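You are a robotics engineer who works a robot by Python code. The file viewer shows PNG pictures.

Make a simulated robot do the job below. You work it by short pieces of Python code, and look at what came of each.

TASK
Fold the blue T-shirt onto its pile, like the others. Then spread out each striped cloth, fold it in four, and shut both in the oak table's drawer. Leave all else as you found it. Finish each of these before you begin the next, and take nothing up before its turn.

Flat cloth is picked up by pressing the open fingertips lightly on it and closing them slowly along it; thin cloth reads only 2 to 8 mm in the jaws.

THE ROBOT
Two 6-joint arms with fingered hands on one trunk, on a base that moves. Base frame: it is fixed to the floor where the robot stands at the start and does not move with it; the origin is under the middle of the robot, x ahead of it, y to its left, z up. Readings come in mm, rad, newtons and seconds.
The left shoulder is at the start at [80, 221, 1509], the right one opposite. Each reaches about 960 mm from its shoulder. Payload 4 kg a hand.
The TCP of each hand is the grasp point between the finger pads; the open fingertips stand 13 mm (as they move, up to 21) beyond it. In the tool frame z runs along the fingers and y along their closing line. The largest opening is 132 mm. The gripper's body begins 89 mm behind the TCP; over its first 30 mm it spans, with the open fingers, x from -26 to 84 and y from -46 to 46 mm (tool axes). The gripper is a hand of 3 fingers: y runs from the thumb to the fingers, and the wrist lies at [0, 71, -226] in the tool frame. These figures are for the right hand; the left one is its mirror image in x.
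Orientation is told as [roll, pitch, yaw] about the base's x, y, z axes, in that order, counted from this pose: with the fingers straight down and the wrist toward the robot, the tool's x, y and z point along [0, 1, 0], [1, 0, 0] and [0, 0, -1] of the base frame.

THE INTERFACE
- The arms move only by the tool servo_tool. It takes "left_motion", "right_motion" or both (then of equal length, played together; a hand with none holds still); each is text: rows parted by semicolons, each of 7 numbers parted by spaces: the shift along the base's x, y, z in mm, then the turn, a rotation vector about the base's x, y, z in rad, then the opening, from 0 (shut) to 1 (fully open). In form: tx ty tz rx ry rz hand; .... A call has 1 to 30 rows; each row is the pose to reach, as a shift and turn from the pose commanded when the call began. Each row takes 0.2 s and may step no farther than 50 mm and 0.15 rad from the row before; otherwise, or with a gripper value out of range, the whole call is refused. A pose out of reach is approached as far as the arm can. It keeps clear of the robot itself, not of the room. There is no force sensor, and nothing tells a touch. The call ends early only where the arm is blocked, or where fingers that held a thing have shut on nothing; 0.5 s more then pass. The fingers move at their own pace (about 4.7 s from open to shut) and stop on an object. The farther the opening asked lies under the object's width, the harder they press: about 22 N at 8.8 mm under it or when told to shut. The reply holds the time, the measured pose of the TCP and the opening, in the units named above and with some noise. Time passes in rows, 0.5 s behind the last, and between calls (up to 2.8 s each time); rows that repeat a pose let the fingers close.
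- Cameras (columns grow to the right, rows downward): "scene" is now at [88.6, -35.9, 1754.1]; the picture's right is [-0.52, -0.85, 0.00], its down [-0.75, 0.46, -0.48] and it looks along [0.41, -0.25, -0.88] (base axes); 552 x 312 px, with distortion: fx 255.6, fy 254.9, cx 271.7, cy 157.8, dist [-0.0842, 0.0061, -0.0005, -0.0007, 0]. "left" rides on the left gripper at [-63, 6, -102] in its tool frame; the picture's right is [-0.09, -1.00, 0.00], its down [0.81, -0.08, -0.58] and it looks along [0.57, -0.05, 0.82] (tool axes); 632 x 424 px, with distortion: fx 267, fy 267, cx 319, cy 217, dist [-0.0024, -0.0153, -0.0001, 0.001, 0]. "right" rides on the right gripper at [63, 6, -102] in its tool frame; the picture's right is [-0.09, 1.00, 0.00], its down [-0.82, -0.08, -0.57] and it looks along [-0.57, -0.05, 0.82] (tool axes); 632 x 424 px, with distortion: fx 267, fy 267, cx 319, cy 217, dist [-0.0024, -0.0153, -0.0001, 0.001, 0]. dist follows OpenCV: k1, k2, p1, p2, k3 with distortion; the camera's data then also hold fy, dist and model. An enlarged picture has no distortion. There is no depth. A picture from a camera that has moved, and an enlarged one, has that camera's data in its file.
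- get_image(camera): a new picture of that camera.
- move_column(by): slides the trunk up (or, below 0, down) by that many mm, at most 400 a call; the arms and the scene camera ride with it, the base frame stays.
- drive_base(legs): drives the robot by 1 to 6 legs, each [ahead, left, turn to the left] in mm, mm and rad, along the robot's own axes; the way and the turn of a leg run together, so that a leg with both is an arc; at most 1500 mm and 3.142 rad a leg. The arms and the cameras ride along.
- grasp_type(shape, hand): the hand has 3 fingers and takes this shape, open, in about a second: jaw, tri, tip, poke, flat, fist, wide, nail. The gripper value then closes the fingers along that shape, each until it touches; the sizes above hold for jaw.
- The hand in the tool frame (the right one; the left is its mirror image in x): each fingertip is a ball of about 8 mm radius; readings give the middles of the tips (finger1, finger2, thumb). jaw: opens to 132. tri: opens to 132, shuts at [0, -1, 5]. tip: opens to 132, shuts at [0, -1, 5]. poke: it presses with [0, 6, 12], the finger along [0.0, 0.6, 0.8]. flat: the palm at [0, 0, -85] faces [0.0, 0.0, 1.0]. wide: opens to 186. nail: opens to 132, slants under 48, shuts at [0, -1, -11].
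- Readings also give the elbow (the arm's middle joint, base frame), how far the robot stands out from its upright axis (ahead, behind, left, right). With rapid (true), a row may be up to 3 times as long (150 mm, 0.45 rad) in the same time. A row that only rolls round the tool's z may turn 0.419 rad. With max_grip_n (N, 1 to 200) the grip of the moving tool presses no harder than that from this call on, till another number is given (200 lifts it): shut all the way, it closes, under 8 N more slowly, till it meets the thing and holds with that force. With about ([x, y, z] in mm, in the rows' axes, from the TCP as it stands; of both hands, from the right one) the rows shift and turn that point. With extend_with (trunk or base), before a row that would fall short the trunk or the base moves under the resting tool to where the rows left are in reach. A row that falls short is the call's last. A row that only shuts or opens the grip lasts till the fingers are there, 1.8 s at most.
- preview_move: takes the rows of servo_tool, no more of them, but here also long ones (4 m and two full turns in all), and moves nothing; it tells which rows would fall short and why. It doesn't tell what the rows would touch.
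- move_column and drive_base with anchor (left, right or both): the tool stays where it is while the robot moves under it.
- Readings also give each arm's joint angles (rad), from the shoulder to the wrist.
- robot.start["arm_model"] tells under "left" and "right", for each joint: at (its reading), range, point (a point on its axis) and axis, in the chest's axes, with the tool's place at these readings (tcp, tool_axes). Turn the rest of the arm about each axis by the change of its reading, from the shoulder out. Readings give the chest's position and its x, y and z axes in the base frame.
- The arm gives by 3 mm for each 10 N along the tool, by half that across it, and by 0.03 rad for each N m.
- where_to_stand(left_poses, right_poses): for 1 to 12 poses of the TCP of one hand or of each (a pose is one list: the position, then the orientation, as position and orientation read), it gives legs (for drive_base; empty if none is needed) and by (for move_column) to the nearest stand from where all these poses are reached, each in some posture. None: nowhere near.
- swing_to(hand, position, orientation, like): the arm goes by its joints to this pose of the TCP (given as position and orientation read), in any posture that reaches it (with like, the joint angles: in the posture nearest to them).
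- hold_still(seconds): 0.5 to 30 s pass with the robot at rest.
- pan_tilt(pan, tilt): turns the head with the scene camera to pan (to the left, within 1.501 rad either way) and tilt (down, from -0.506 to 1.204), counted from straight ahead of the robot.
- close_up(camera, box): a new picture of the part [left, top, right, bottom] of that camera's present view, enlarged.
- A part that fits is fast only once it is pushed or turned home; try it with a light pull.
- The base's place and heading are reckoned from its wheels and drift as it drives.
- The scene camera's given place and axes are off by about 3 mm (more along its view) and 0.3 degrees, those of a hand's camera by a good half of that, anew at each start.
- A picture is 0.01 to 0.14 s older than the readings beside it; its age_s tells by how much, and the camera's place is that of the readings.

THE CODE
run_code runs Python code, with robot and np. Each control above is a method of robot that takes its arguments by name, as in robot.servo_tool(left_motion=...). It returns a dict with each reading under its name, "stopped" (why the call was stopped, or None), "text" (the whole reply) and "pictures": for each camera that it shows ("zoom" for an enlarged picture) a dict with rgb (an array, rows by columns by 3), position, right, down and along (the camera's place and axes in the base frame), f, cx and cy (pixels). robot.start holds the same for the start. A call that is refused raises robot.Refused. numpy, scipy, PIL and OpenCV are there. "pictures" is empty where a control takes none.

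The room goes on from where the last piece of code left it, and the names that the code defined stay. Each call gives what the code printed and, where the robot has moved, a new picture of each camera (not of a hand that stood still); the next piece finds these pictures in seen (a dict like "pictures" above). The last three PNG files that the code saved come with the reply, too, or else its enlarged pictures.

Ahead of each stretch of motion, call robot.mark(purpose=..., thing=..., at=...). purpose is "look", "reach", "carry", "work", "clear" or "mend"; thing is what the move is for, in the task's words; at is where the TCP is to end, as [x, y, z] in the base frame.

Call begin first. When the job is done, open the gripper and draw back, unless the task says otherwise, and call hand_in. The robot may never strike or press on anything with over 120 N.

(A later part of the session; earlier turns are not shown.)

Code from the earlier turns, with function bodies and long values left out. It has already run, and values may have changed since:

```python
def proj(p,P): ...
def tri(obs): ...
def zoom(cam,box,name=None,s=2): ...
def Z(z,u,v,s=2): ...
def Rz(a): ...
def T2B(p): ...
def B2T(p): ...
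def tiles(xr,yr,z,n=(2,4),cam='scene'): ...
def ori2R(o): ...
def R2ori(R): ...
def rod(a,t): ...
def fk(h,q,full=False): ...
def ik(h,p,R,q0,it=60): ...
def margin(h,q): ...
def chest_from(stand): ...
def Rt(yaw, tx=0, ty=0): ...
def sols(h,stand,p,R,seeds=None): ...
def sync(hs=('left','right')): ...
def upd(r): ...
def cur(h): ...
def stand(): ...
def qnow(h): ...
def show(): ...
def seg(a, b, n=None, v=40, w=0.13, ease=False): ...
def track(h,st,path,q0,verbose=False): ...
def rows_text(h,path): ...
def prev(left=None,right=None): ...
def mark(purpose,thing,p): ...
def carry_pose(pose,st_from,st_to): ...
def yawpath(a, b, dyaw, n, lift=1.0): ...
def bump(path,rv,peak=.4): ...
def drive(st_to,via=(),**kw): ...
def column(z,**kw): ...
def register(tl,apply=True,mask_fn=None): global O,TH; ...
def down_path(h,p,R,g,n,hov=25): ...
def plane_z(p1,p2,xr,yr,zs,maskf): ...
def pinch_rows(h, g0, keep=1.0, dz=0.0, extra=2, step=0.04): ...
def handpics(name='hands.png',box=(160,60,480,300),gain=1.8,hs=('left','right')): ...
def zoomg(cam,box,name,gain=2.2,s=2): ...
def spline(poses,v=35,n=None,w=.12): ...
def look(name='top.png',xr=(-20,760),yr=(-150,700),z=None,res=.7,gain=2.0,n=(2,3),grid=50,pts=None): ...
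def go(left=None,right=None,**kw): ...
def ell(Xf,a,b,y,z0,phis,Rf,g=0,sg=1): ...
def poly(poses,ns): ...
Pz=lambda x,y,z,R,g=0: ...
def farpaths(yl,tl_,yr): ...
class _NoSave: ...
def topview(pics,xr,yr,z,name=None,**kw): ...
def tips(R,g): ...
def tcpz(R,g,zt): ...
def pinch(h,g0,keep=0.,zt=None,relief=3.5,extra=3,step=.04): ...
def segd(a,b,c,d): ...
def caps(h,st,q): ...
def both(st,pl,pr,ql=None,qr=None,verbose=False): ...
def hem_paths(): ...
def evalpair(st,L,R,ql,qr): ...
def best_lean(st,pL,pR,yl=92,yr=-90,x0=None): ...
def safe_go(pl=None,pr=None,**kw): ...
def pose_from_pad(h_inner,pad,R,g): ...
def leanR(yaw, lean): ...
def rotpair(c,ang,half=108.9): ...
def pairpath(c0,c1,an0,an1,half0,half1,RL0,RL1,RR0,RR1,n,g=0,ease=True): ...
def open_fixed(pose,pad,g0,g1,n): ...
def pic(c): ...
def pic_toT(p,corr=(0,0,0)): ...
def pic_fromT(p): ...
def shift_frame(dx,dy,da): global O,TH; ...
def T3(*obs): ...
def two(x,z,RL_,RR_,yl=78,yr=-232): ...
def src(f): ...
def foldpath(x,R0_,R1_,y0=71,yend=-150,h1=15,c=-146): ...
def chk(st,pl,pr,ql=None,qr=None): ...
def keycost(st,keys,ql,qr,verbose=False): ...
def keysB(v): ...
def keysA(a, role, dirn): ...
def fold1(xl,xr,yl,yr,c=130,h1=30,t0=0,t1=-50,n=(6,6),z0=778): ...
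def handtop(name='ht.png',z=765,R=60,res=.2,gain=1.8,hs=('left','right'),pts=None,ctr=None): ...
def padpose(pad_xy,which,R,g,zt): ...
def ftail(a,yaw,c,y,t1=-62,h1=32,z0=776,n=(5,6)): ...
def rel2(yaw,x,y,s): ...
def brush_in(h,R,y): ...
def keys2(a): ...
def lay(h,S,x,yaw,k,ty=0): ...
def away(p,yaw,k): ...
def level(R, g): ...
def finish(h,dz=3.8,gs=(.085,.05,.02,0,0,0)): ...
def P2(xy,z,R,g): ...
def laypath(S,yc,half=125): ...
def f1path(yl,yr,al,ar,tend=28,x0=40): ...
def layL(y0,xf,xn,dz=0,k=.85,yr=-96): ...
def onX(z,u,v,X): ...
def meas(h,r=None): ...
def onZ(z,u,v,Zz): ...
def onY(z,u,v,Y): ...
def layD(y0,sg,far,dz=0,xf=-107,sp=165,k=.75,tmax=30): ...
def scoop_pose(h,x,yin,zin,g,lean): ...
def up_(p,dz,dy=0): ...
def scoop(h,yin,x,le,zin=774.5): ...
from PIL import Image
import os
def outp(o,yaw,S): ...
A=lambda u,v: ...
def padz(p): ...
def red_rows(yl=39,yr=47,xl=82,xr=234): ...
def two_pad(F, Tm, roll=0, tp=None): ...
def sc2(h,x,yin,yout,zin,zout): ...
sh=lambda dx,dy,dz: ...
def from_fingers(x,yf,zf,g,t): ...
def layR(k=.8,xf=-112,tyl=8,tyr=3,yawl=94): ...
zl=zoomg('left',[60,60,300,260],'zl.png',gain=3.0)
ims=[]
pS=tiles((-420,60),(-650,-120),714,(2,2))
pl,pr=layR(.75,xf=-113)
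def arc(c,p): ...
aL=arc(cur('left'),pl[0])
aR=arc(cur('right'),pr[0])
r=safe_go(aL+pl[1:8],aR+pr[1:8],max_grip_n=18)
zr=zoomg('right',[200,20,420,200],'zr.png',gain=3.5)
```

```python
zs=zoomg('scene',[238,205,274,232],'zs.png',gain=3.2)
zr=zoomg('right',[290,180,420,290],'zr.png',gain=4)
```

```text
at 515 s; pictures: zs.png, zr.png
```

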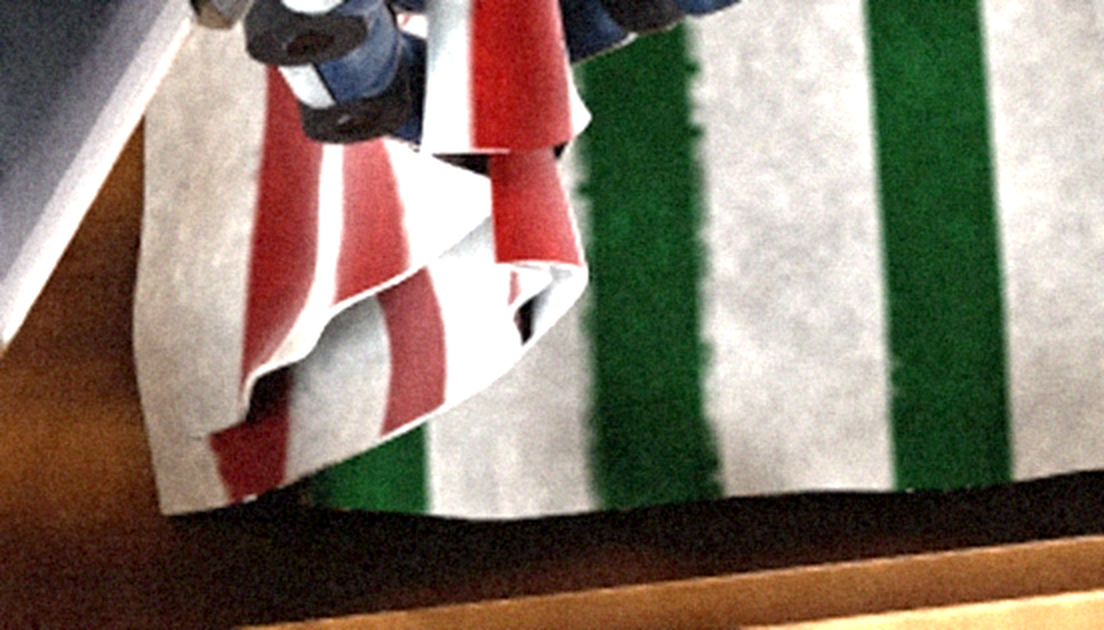

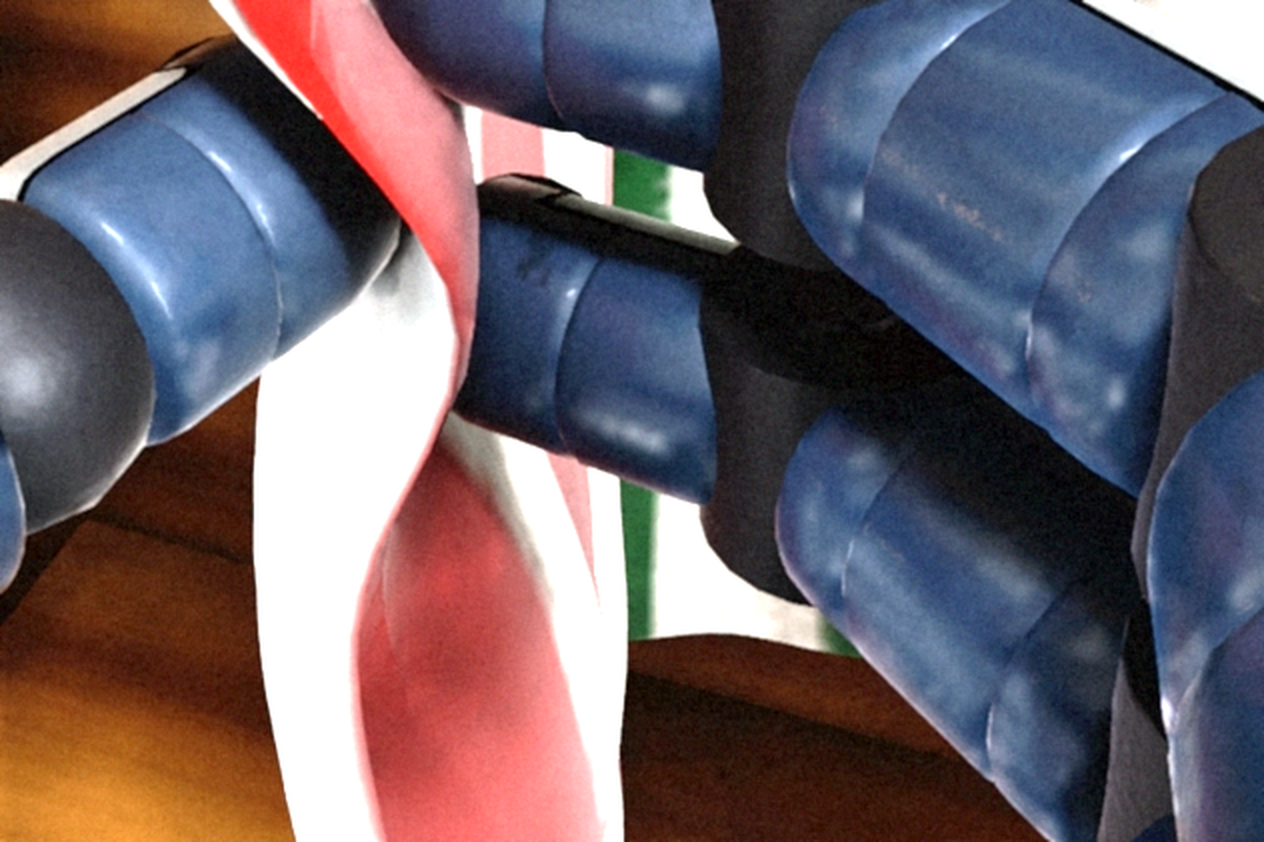

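```python
r=safe_go(pl[8:12],pr[8:12],max_grip_n=18); print(r['stopped']); show()
zr=zoomg('right',[180,20,460,220],'zr.png',gain=3.5)
zs=zoomg('scene',[210,150,320,245],'zs.png',gain=2.6)
```

```text
None
left meas [-253.8 -401.4  715.9] cmd [-254.  -401.2  716.3] z [-0.14  0.38 -0.91] yaw 93 w 9.6 q [-0.74  0.07  1.45  0.28 -1.37  2.39] tips [[-11.8, 8.7, 3.4], [11.6, 7.5, 2.7], [0.1, -6.7, 1.2]]
right meas [-112.8 -422.9  734.6] cmd [-113. -422.  735.] z [-0.05  0.5  -0.86] yaw -91 w 9.6 q [ 0.01  0.16  1.17  1.22 -1.53  1.37] tips [[12.3, 9.6, 4.5], [-12.2, 8.2, 3.5], [0.3, -6.9, 0.3]]
stand [-600.07 -371.44    0.   1379.9 ] t 516.8
at 517 s; pictures: scene, right, left, zr.png, zs.png
```

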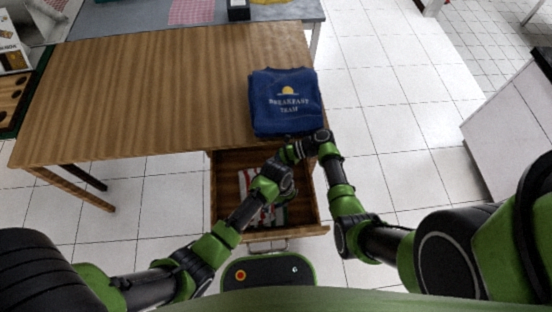

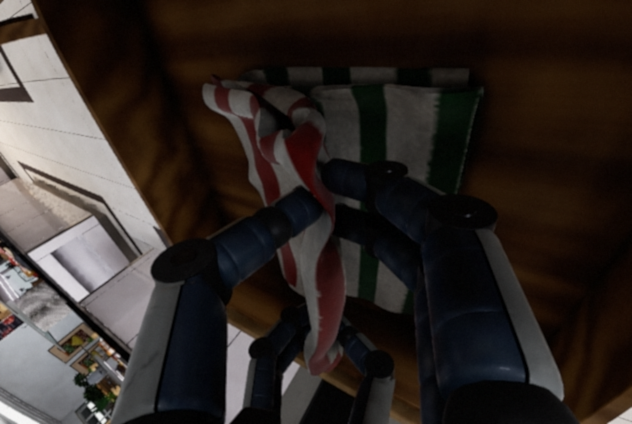

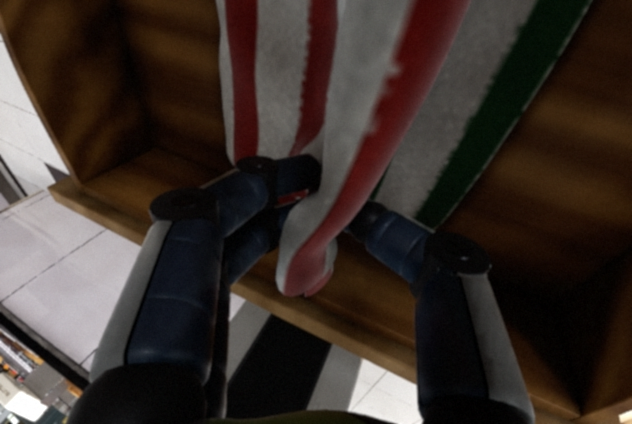

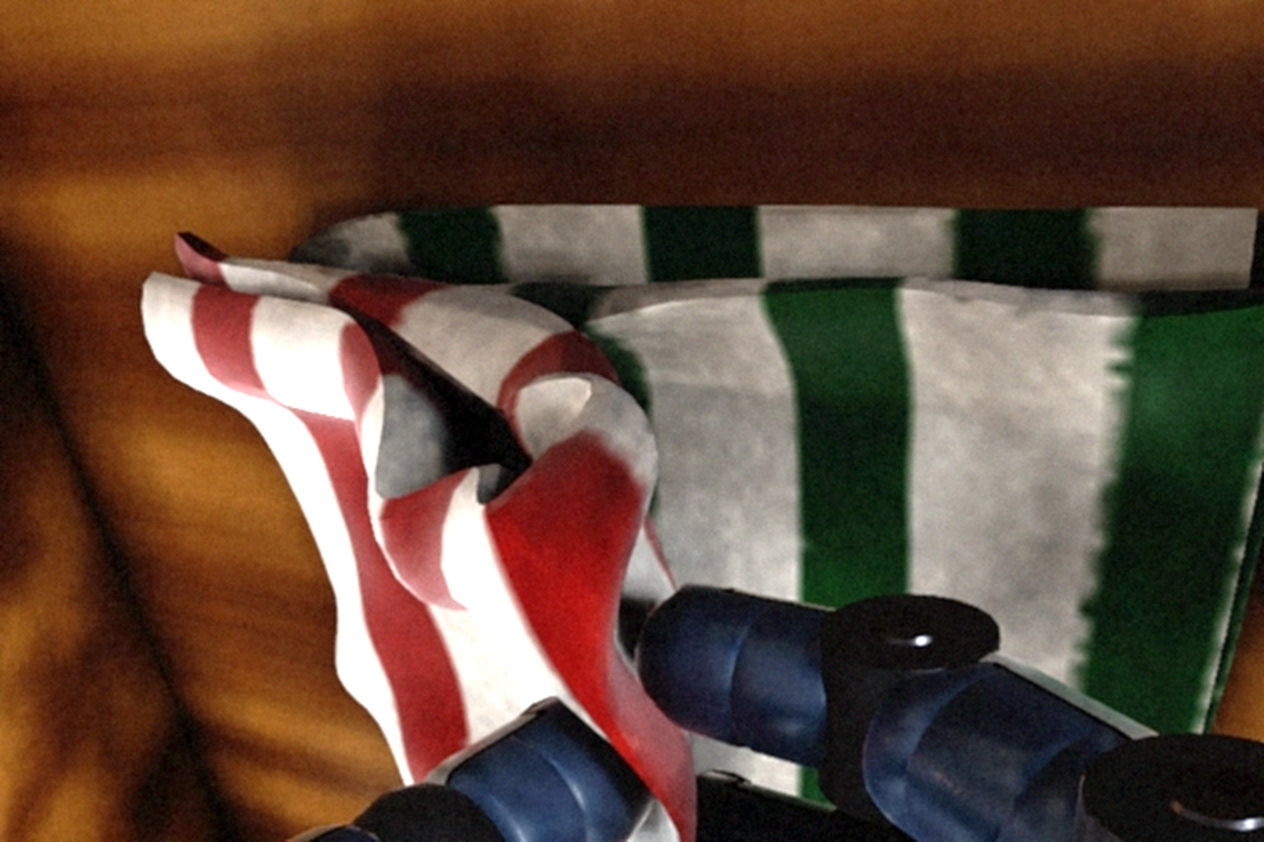

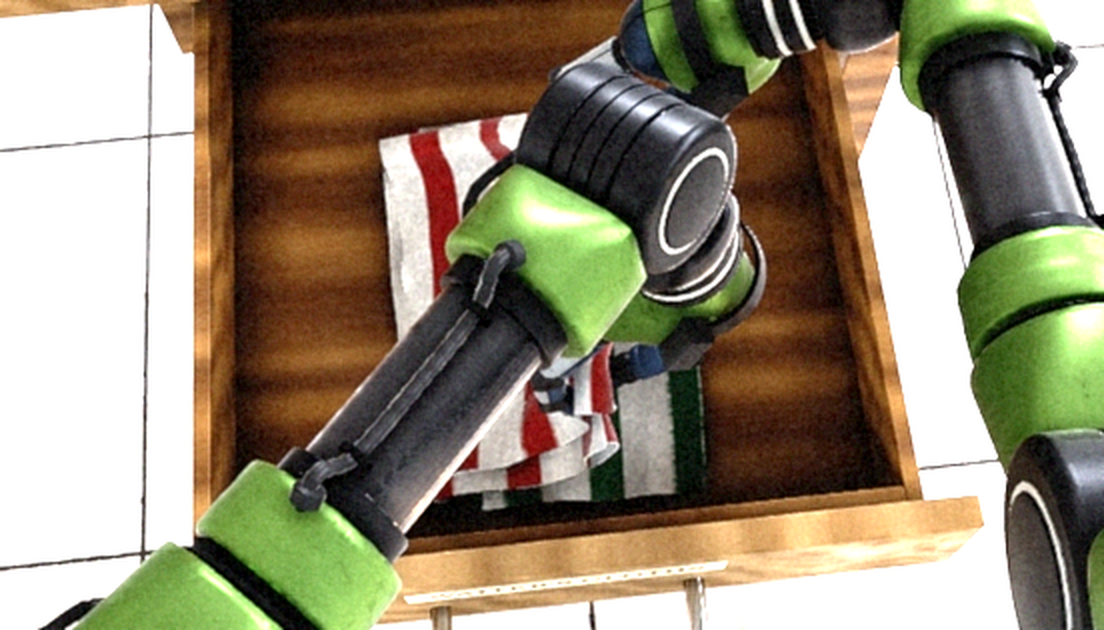

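```python
r=safe_go(pl[12:],pr[12:],max_grip_n=18); print(r['stopped']); show()
zr=zoomg('right',[130,20,460,260],'zr.png',gain=3.8)
zs=zoomg('scene',[210,150,320,245],'zs.png',gain=2.6)
zl=zoomg('left',[130,40,500,330],'zl.png',gain=3.8)
```

```text
None
left meas [-253.5 -433.2  676.2] cmd [-254.  -433.3  676.9] z [-0.14  0.38 -0.91] yaw 93 w 9.6 q [-0.8   0.16  1.22  0.28 -1.22  2.4 ] tips [[-11.8, 8.7, 3.4], [11.6, 7.5, 2.7], [0.1, -6.3, 1.2]]
right meas [-113.4 -458.6  689.7] cmd [-113. -458.  690.] z [-0.05  0.5  -0.86] yaw -91 w 9.6 q [ 0.1   0.23  0.93  1.2  -1.54  1.19] tips [[12.3, 9.6, 4.5], [-12.2, 8.2, 3.5], [0.3, -6.9, 0.3]]
stand [-600.12 -371.57    0.   1379.9 ] t 518.6
at 519 s; pictures: scene, right, left, zr.png, zs.png, zl.png
```

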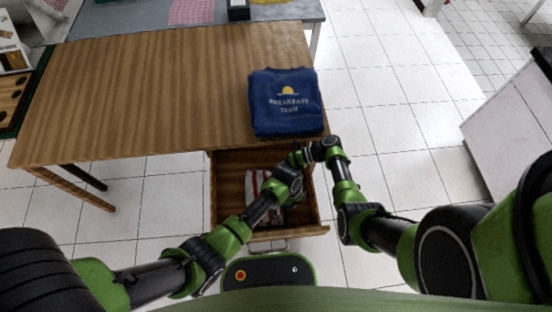

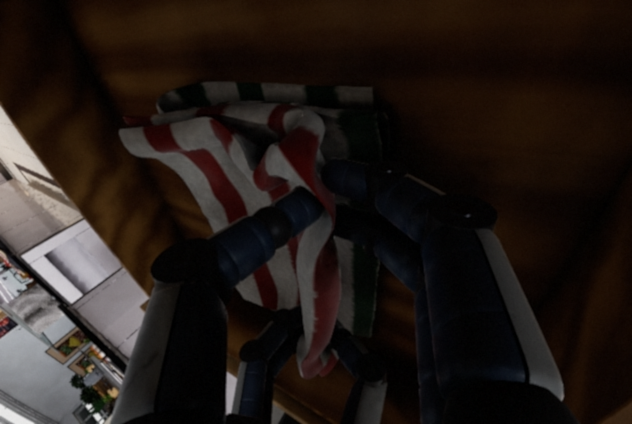

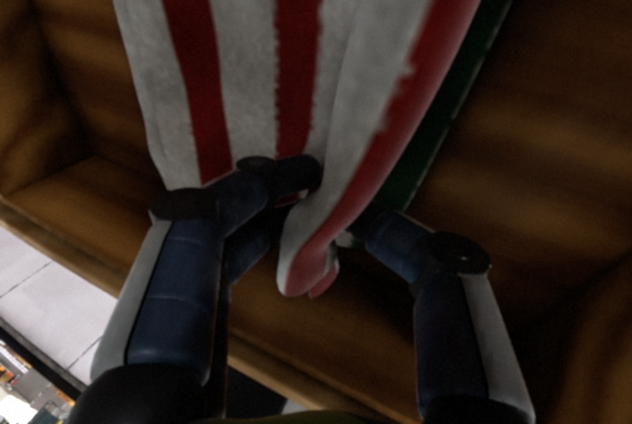

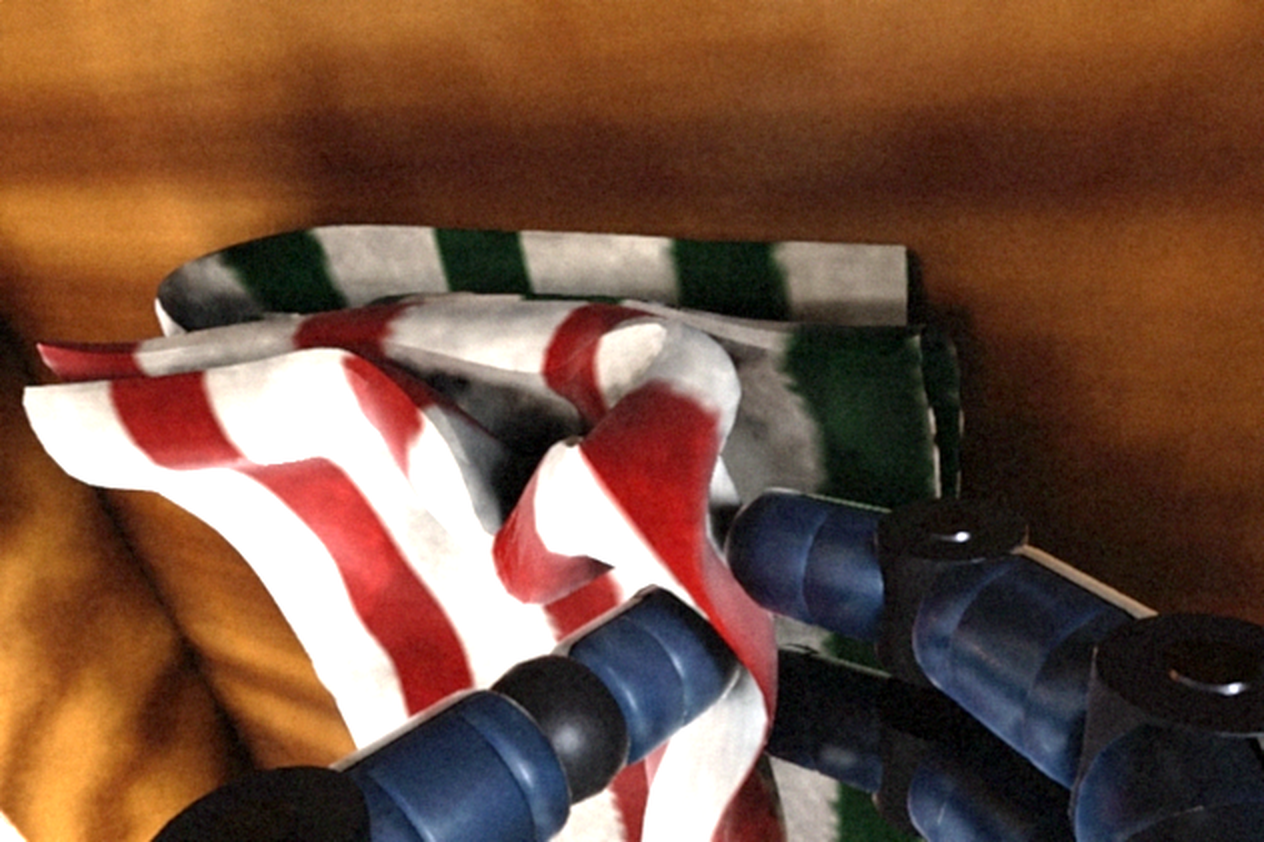

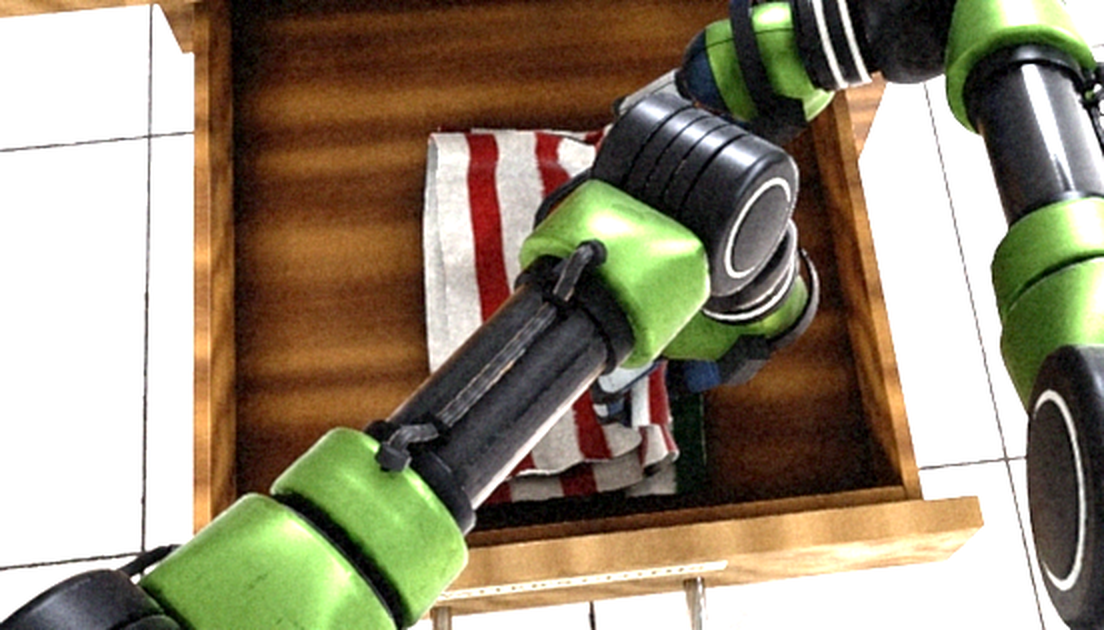

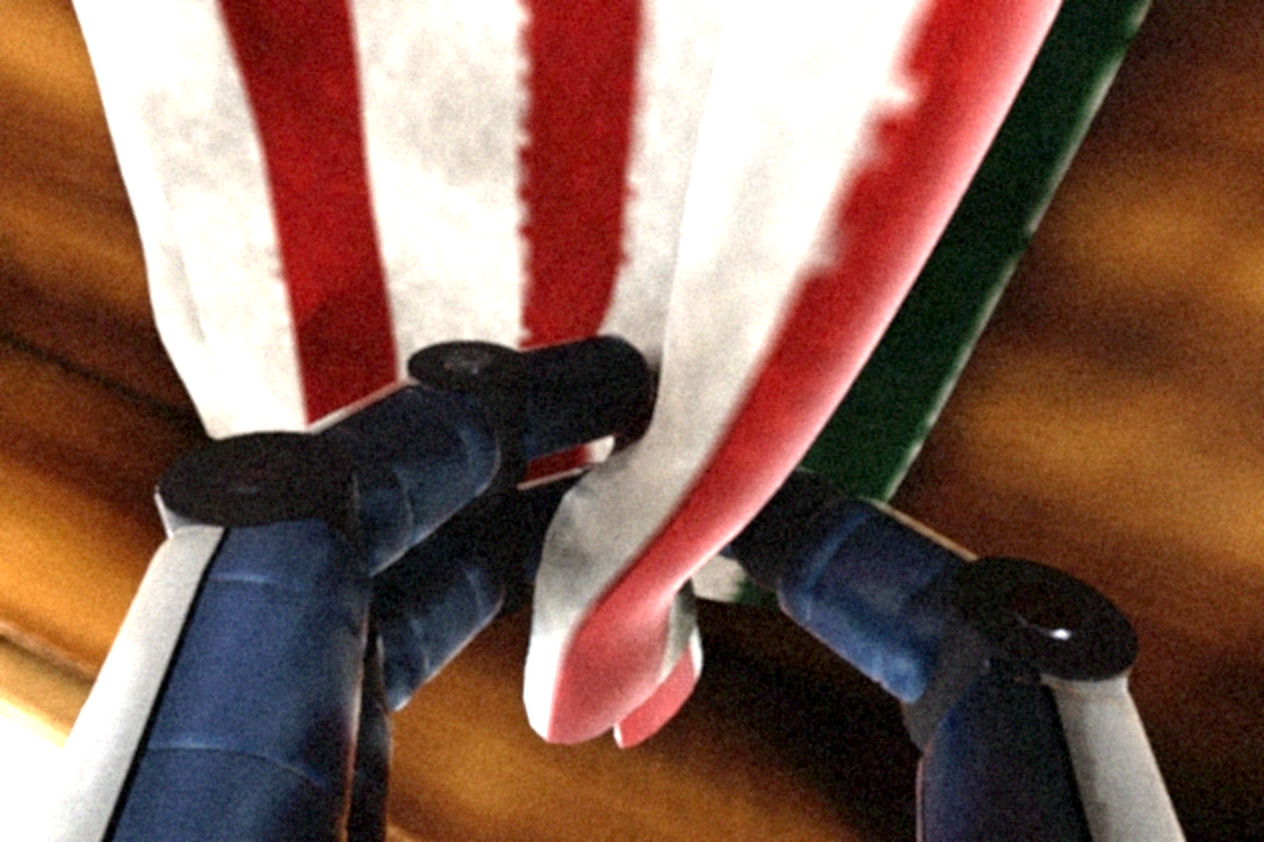

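```python
for nm,u,v in(('low corner',905,246),('g1 r',780,242),('g1 l',672,237),('g2 r',520,231),('g2 l',435,227),('g3 r',312,229),('g3 l',222,250),('spine',157,300)):
    print(nm,onZ(zr,u,v,642),onX(zr,u,v,-76))
print('red hems',onX(zr,38,344,-90),onX(zr,25,388,-92))
t=look('top.png',xr=(-380,20),yr=(-620,-160),z=665,res=.5,n=(2,2),gain=2.6)
zr2=zoomg('right',[110,70,290,190],'zr.png',gain=5)
```

```text
low corner [ -76.6 -464.9  642. ] [ -76.  -465.8  644.6]
g1 r [ -76.4 -445.5  642. ] [ -76.  -446.4  643.6]
g1 l [ -75.9 -426.7  642. ] [ -76.  -426.5  641.7]
g2 r [ -75.3 -395.9  642. ] [ -76.  -393.4  639.2]
g2 l [ -74.9 -376.1  642. ] [ -76.  -370.9  637.1]
g3 r [ -75.5 -342.5  642. ] [ -76.  -339.6  639.7]
g3 l [ -79.9 -311.   642. ] [ -76.  -333.3  656.4]
spine [ -91.5 -278.   642. ] [ -76.  -356.1  685.5]
red hems [ -90.  -289.6  676.5] [ -92.  -310.4  691.5]
at 519 s; pictures: top.png, zr.png
```

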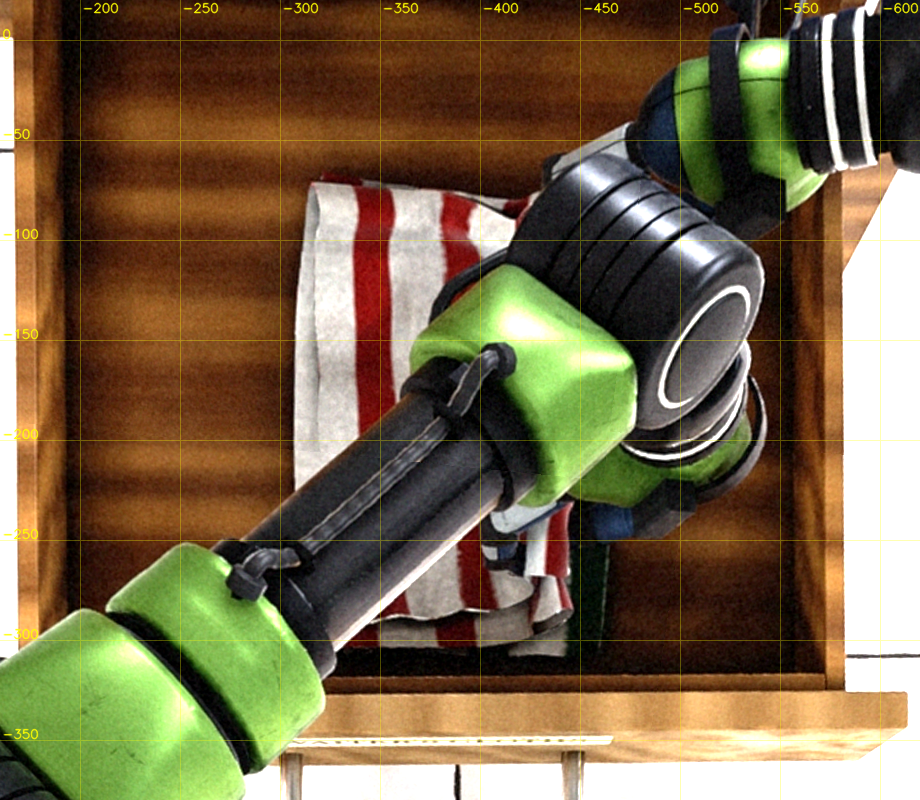

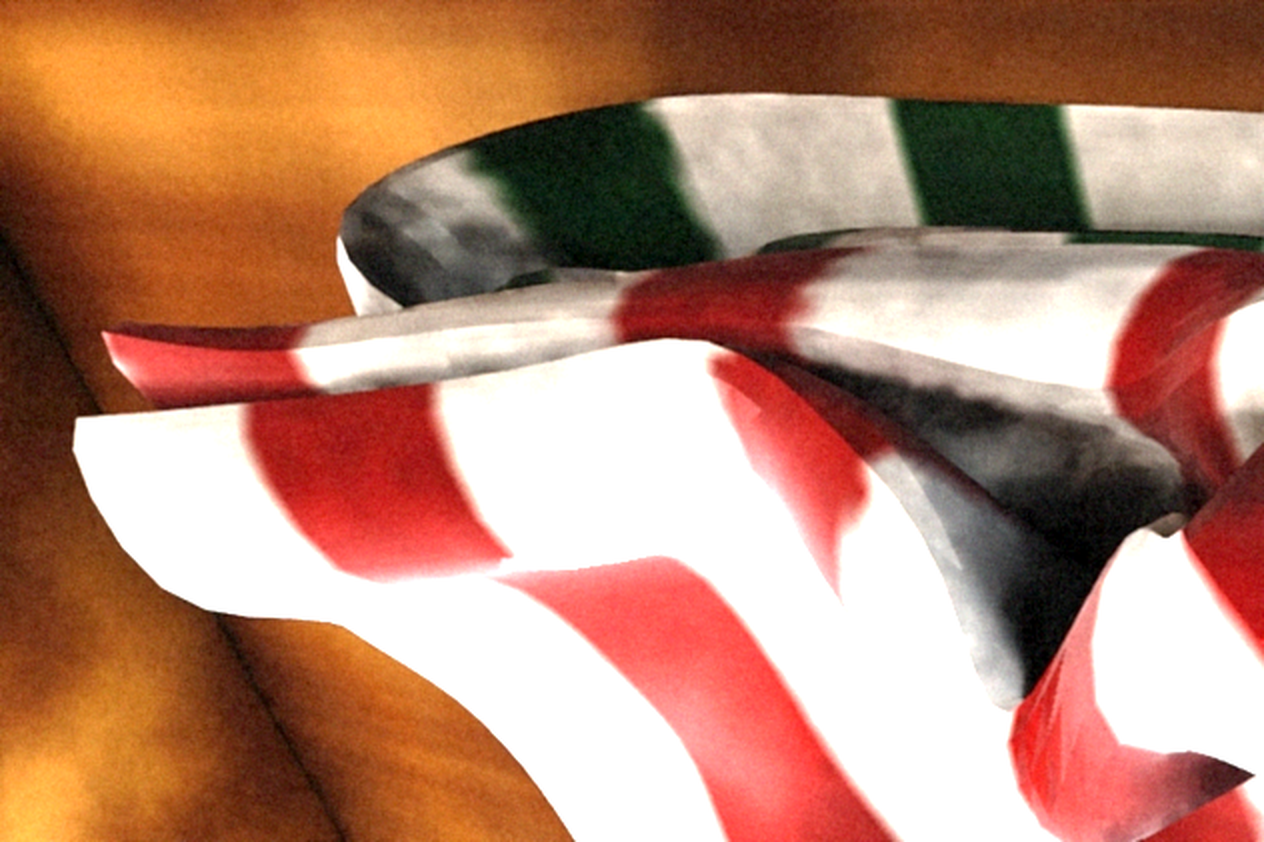

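```python
zs=zoomg('scene',[242,163,278,185],'zs.png',gain=3.2)
```

```text
at 519 s; pictures: zs.png
```

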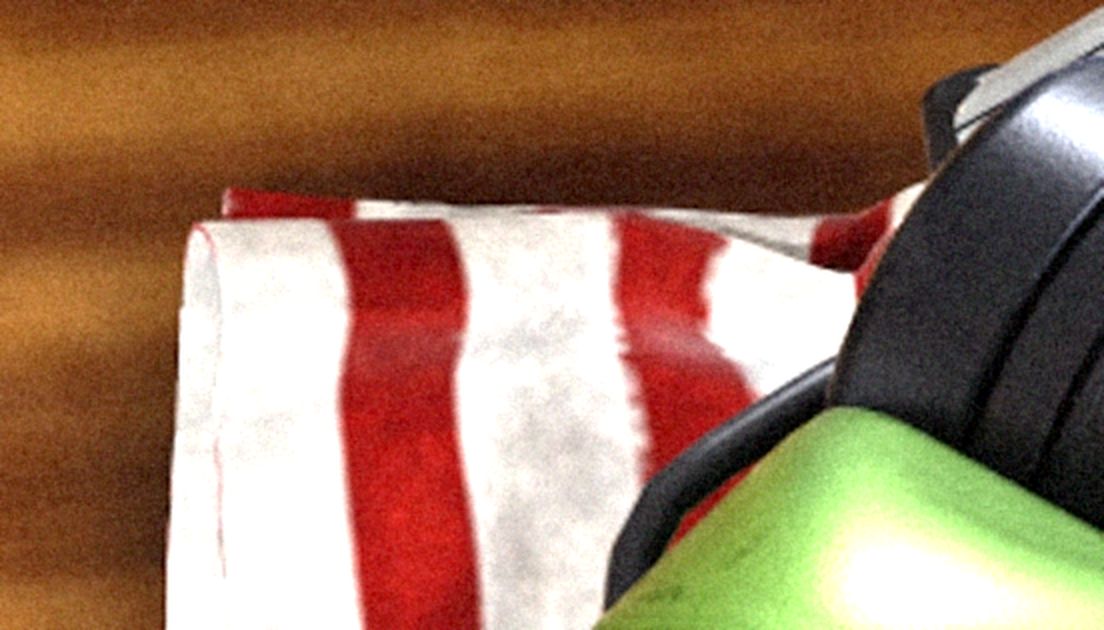

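```python
zs2=dict(zs); zs2['position']=np.array(zs['position'])+(T2B([0,-6.5,0])-T2B([0,0,0]))
for nm,a,b in(('lower tube end',(229,188),(104,332)),('upper tube end',(198,224),(76,418)),('upper s1 l',(332,222),(246,404)),('upper s1 r',(443,220),(438,383)),('upper s1 l top',(348,305),(345,575)),('upper s1 r top',(468,300),(510,556)),('upper s2',(614,212),(712,352)),('lower s1',(356,201),(300,326))):
    print(nm,T3(Z(zs2,*a),Z(zr2,*b)))
```

```text
lower tube end (array([ -80.7, -330.5,  694.9]), array([1.3, 1.3]))
upper tube end (array([ -87.5, -325.7,  698.3]), array([1., 1.]))
upper s1 l (array([ -86.6, -345.5,  693.5]), array([0.6, 0.6]))
upper s1 r (array([ -85.5, -362.4,  686.9]), array([1.1, 1.1]))
upper s1 l top (array([-101.1, -347.3,  693.8]), array([1.1, 1.1]))
upper s1 r top (array([ -99.5, -365.1,  688.8]), array([0.8, 0.8]))
upper s2 (array([ -83.5, -388.6,  680.1]), array([1., 1.]))
lower s1 (array([ -81.4, -349.3,  688.4]), array([0.9, 0.9]))
at 519 s; pictures: none, as the robot has not moved
```

```python
L0=cur('left');R0=cur('right')
oL=open_fixed(L0,'thumb',.07,.2,3); oR=open_fixed(R0,'fingers',.07,.2,3)
oL+=[oL[-1]]; oR+=[oR[-1]]
def outp2(o,S):
    p=o[0]; return [Pz(p[0]+dx,p[1]+dy,p[2]+dz,Rt(yw,tx,ty),g) for dx,dy,dz,yw,tx,ty,g in S]
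sR=outp2(oR[-1],[(0,-9,-2,-90,29,3,.2),(0,-18,-3,-90,27,2,.2),(0,-27,-2,-90,24,1,.2),(0,-35,1,-90,20,0,.2),(0,-41,10,-90,17,0,.2),(0,-45,28,-90,14,0,.2),(0,-50,56,-90,11,0,.2)])
sL=outp2(oL[-1],[(0,-13,0,94,22,7,.2),(0,-27,0,94,21,6,.2),(0,-41,1,94,19,4,.2),(0,-53,4,94,16,2,.2),(0,-62,14,93,12,1,.2),(0,-66,34,92,8,0,.2),(0,-62,66,91,4,0,.2)])
PL=oL+sL; PR=oR+sR
for a,b in zip(PL,PR): print(a[0].round(),b[0].round())
both(stand(),PL,PR,qnow('left'),qnow('right'))
mark('clear','folded red striped cloth',PR[-1][0])
r=safe_go(PL,PR); print(r['stopped']); show()
zr=zoomg('right',[20,20,420,300],'zr.png',gain=3.5)
zs=zoomg('scene',[210,150,320,245],'zs.png',gain=2.6)
zl=zoomg('left',[20,0,420,300],'zl.png',gain=3.5)
```

```text
[-254. -431.  678.] [-113. -456.  691.]
[-254. -428.  679.] [-113. -453.  693.]
[-254. -425.  680.] [-113. -451.  694.]
[-254. -425.  680.] [-113. -451.  694.]
[-254. -438.  680.] [-113. -460.  692.]
[-254. -452.  680.] [-113. -469.  691.]
[-254. -466.  681.] [-113. -478.  692.]
[-254. -478.  684.] [-113. -486.  695.]
[-254. -487.  694.] [-113. -492.  704.]
[-254. -491.  714.] [-113. -496.  722.]
[-254. -487.  746.] [-113. -501.  750.]
   left err 0.0 margin [0.99 1.17 0.99 2.41 0.77 0.57] |q6|min 1.07 dq 0.14 elbow z 1006 elbow |y| behind None
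   right err 0.0 margin [1.76 1.24 0.88 1.65 0.42 1.5 ] |q6|min 1.51 dq 0.13 elbow z 1010 elbow |y| behind None
   clear 5 at 6 of 11
None
left meas [-254.3 -486.7  745.3] cmd [-254.4 -487.4  746.2] z [ 0.    0.07 -1.  ] yaw 91 w 27.0 q [-0.82  0.02  1.57  0.45 -1.14  2.31] tips [[-11.7, 20.9, 4.4], [12.4, 21.6, 5.0], [0.1, -22.8, 4.5]]
right meas [-113.4 -501.3  749.4] cmd [-112.9 -500.6  750.3] z [ 0.    0.19 -0.98] yaw -90 w 27.0 q [ 0.06  0.08  1.45  0.89 -1.59  1.5 ] tips [[12.3, 21.7, 5.4], [-11.5, 20.9, 5.0], [0.1, -22.1, 3.5]]
stand [-600.96 -370.82    0.   1379.9 ] t 521.3
at 521 s; pictures: scene, right, left, zr.png, zs.png, zl.png
```

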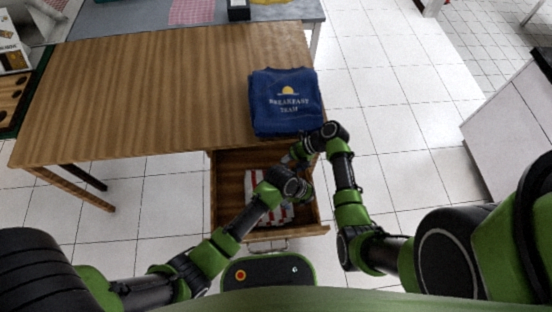

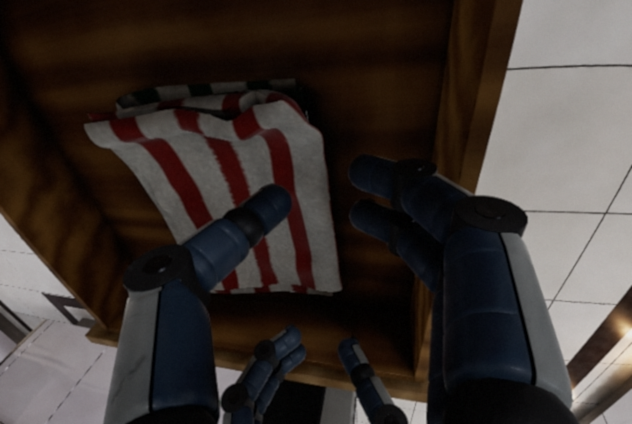

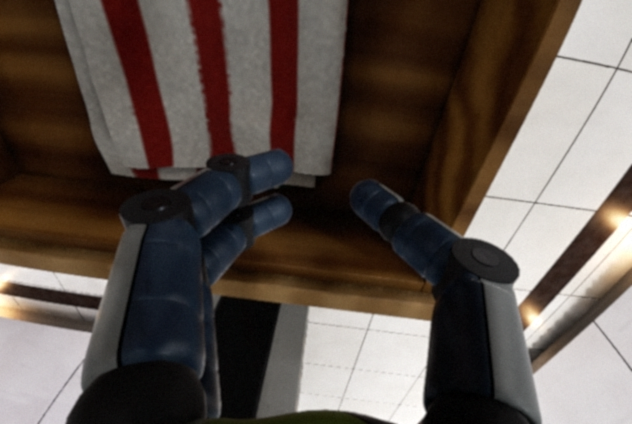

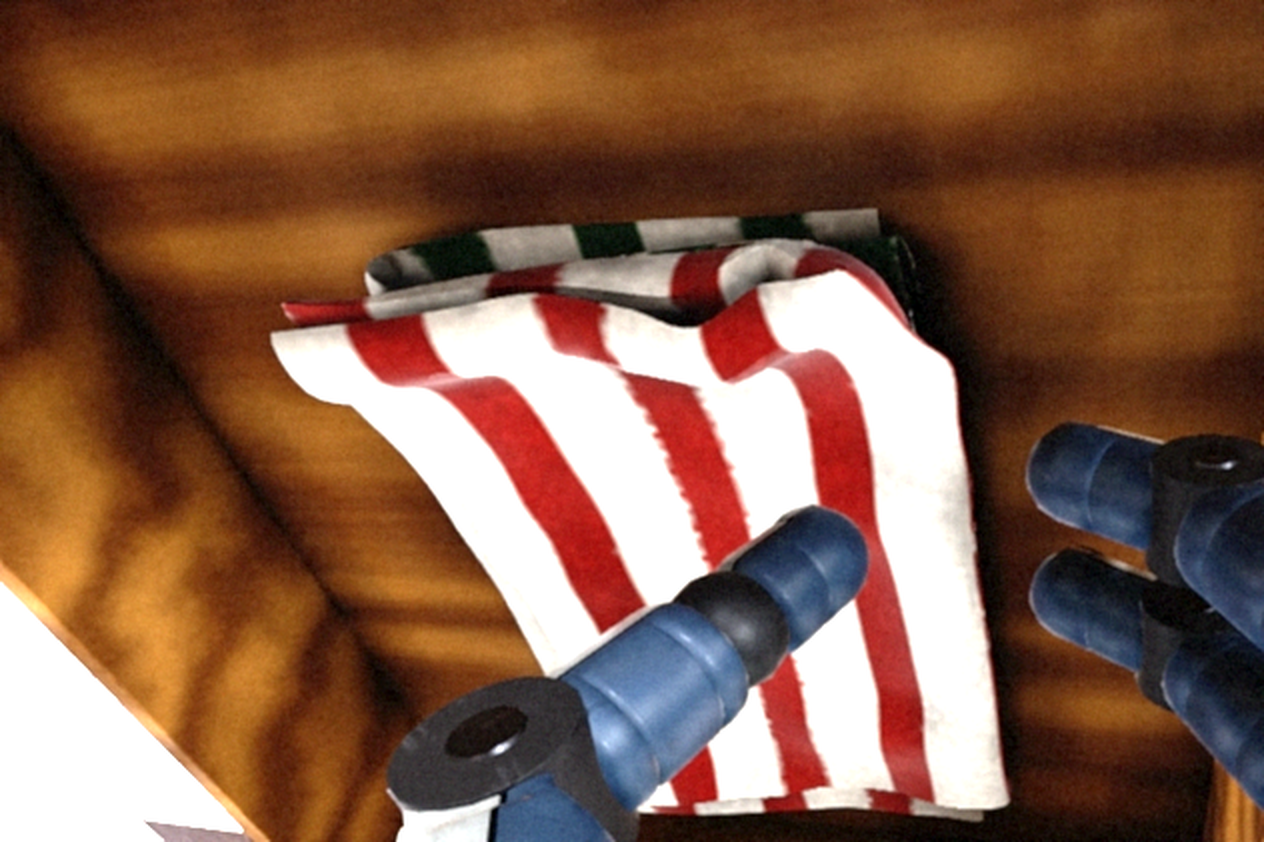

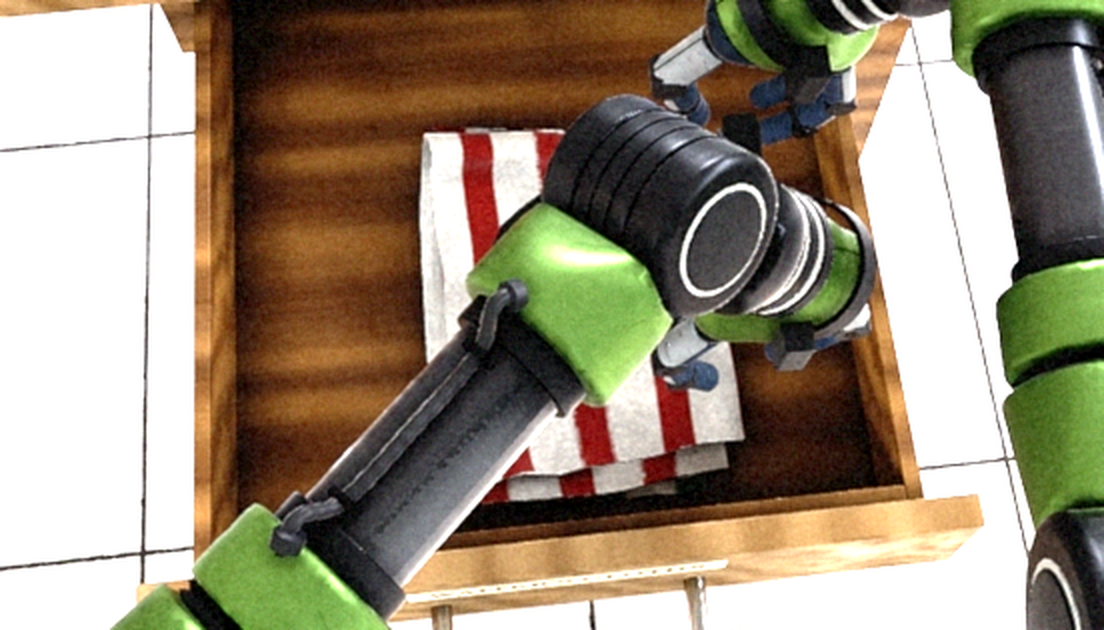

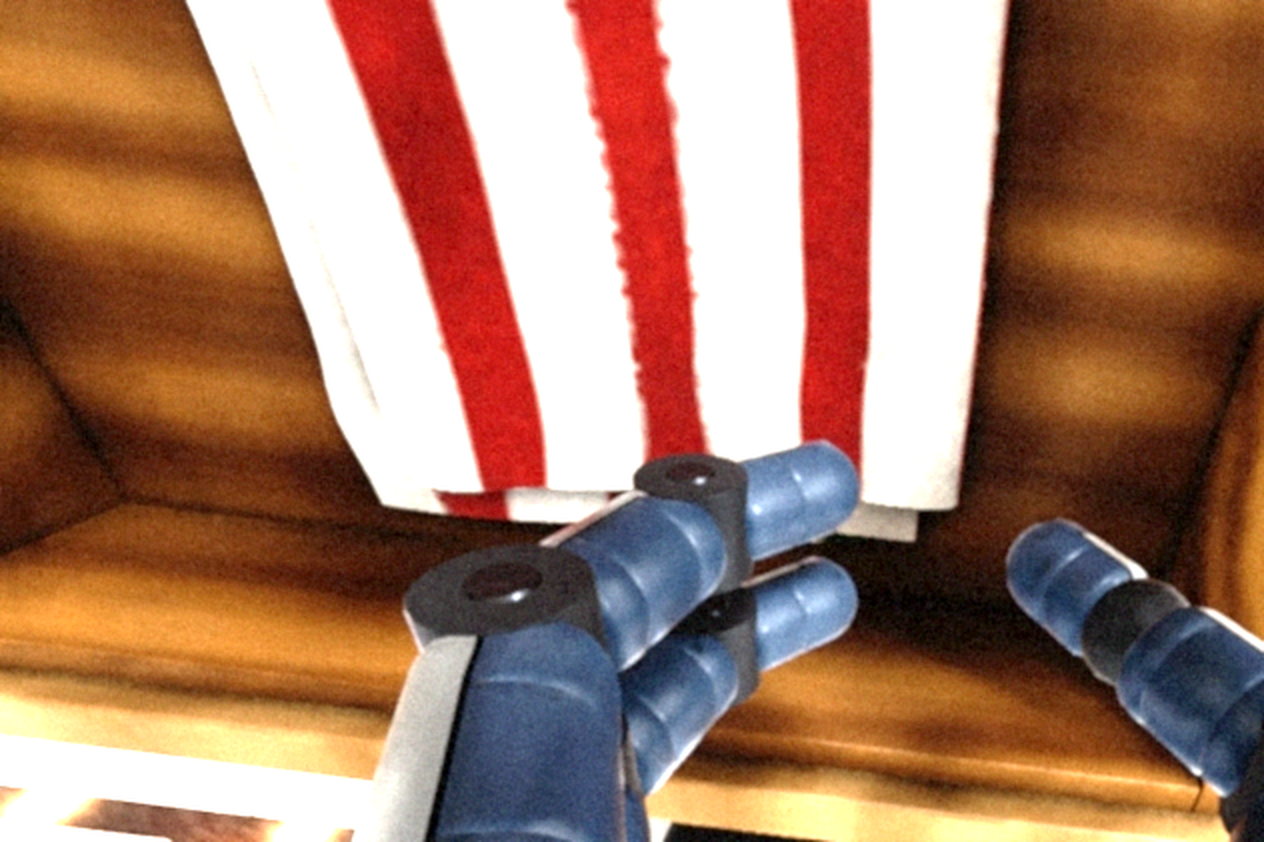

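```python
pR0=pic('right'); zrA=zoomg('right',[70,70,350,190],'zrA.png',gain=4)
wL=spline([cur('left'),Pz(-254,-440,790,Rt(90,2),.2),Pz(-250,-300,825,Rt(90,0),.2),Pz(-240,-130,835,Rt(90,0),.2)],v=45)
wR=spline([cur('right'),Pz(-118,-525,785,Rt(-90,7),.2),Pz(-135,-560,815,Rt(-90,2),.2)],n=len(wL))
both(stand(),wL,wR,qnow('left'),qnow('right'))
mark('clear','folded red striped cloth',wL[-1][0])
r=safe_go(wL,wR); print(r['stopped']); show()
t=look('top.png',xr=(-380,20),yr=(-620,-160),z=670,res=.5,n=(2,2),gain=2.4)
zrB=zoomg('right',[60,30,330,260],'zrB.png',gain=3.2)
```

```text
left err 0.0 margin [1.12 0.88 0.47 2.13 0.03 0.73] |q6|min 1.25 dq 0.15 elbow z 1003 elbow |y| behind None
   right err 0.0 margin [1.74 1.18 0.82 1.99 0.2  1.39] |q6|min 1.61 dq 0.04 elbow z 1007 elbow |y| behind None
   clear 35 at 0 of 9
None
left meas [-239.5 -129.2  834.8] cmd [-240. -130.  835.] z [ 0. -0. -1.] yaw 90 w 27.0 q [ 0.31 -0.22  2.06  0.73 -1.98  1.51] tips [[-11.7, 20.9, 4.4], [12.4, 21.6, 5.0], [0.1, -22.8, 4.5]]
right meas [-135.5 -560.7  814.5] cmd [-135. -560.  815.] z [-0.    0.04 -1.  ] yaw -90 w 27.0 q [ 0.13  0.02  1.75  0.75 -1.8   1.62] tips [[12.3, 21.7, 5.4], [-11.5, 20.9, 5.0], [0.1, -22.1, 3.5]]
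stand [-600.62 -370.58    0.   1379.9 ] t 523.7
at 524 s; pictures: scene, right, left, zrA.png, top.png, zrB.png
```

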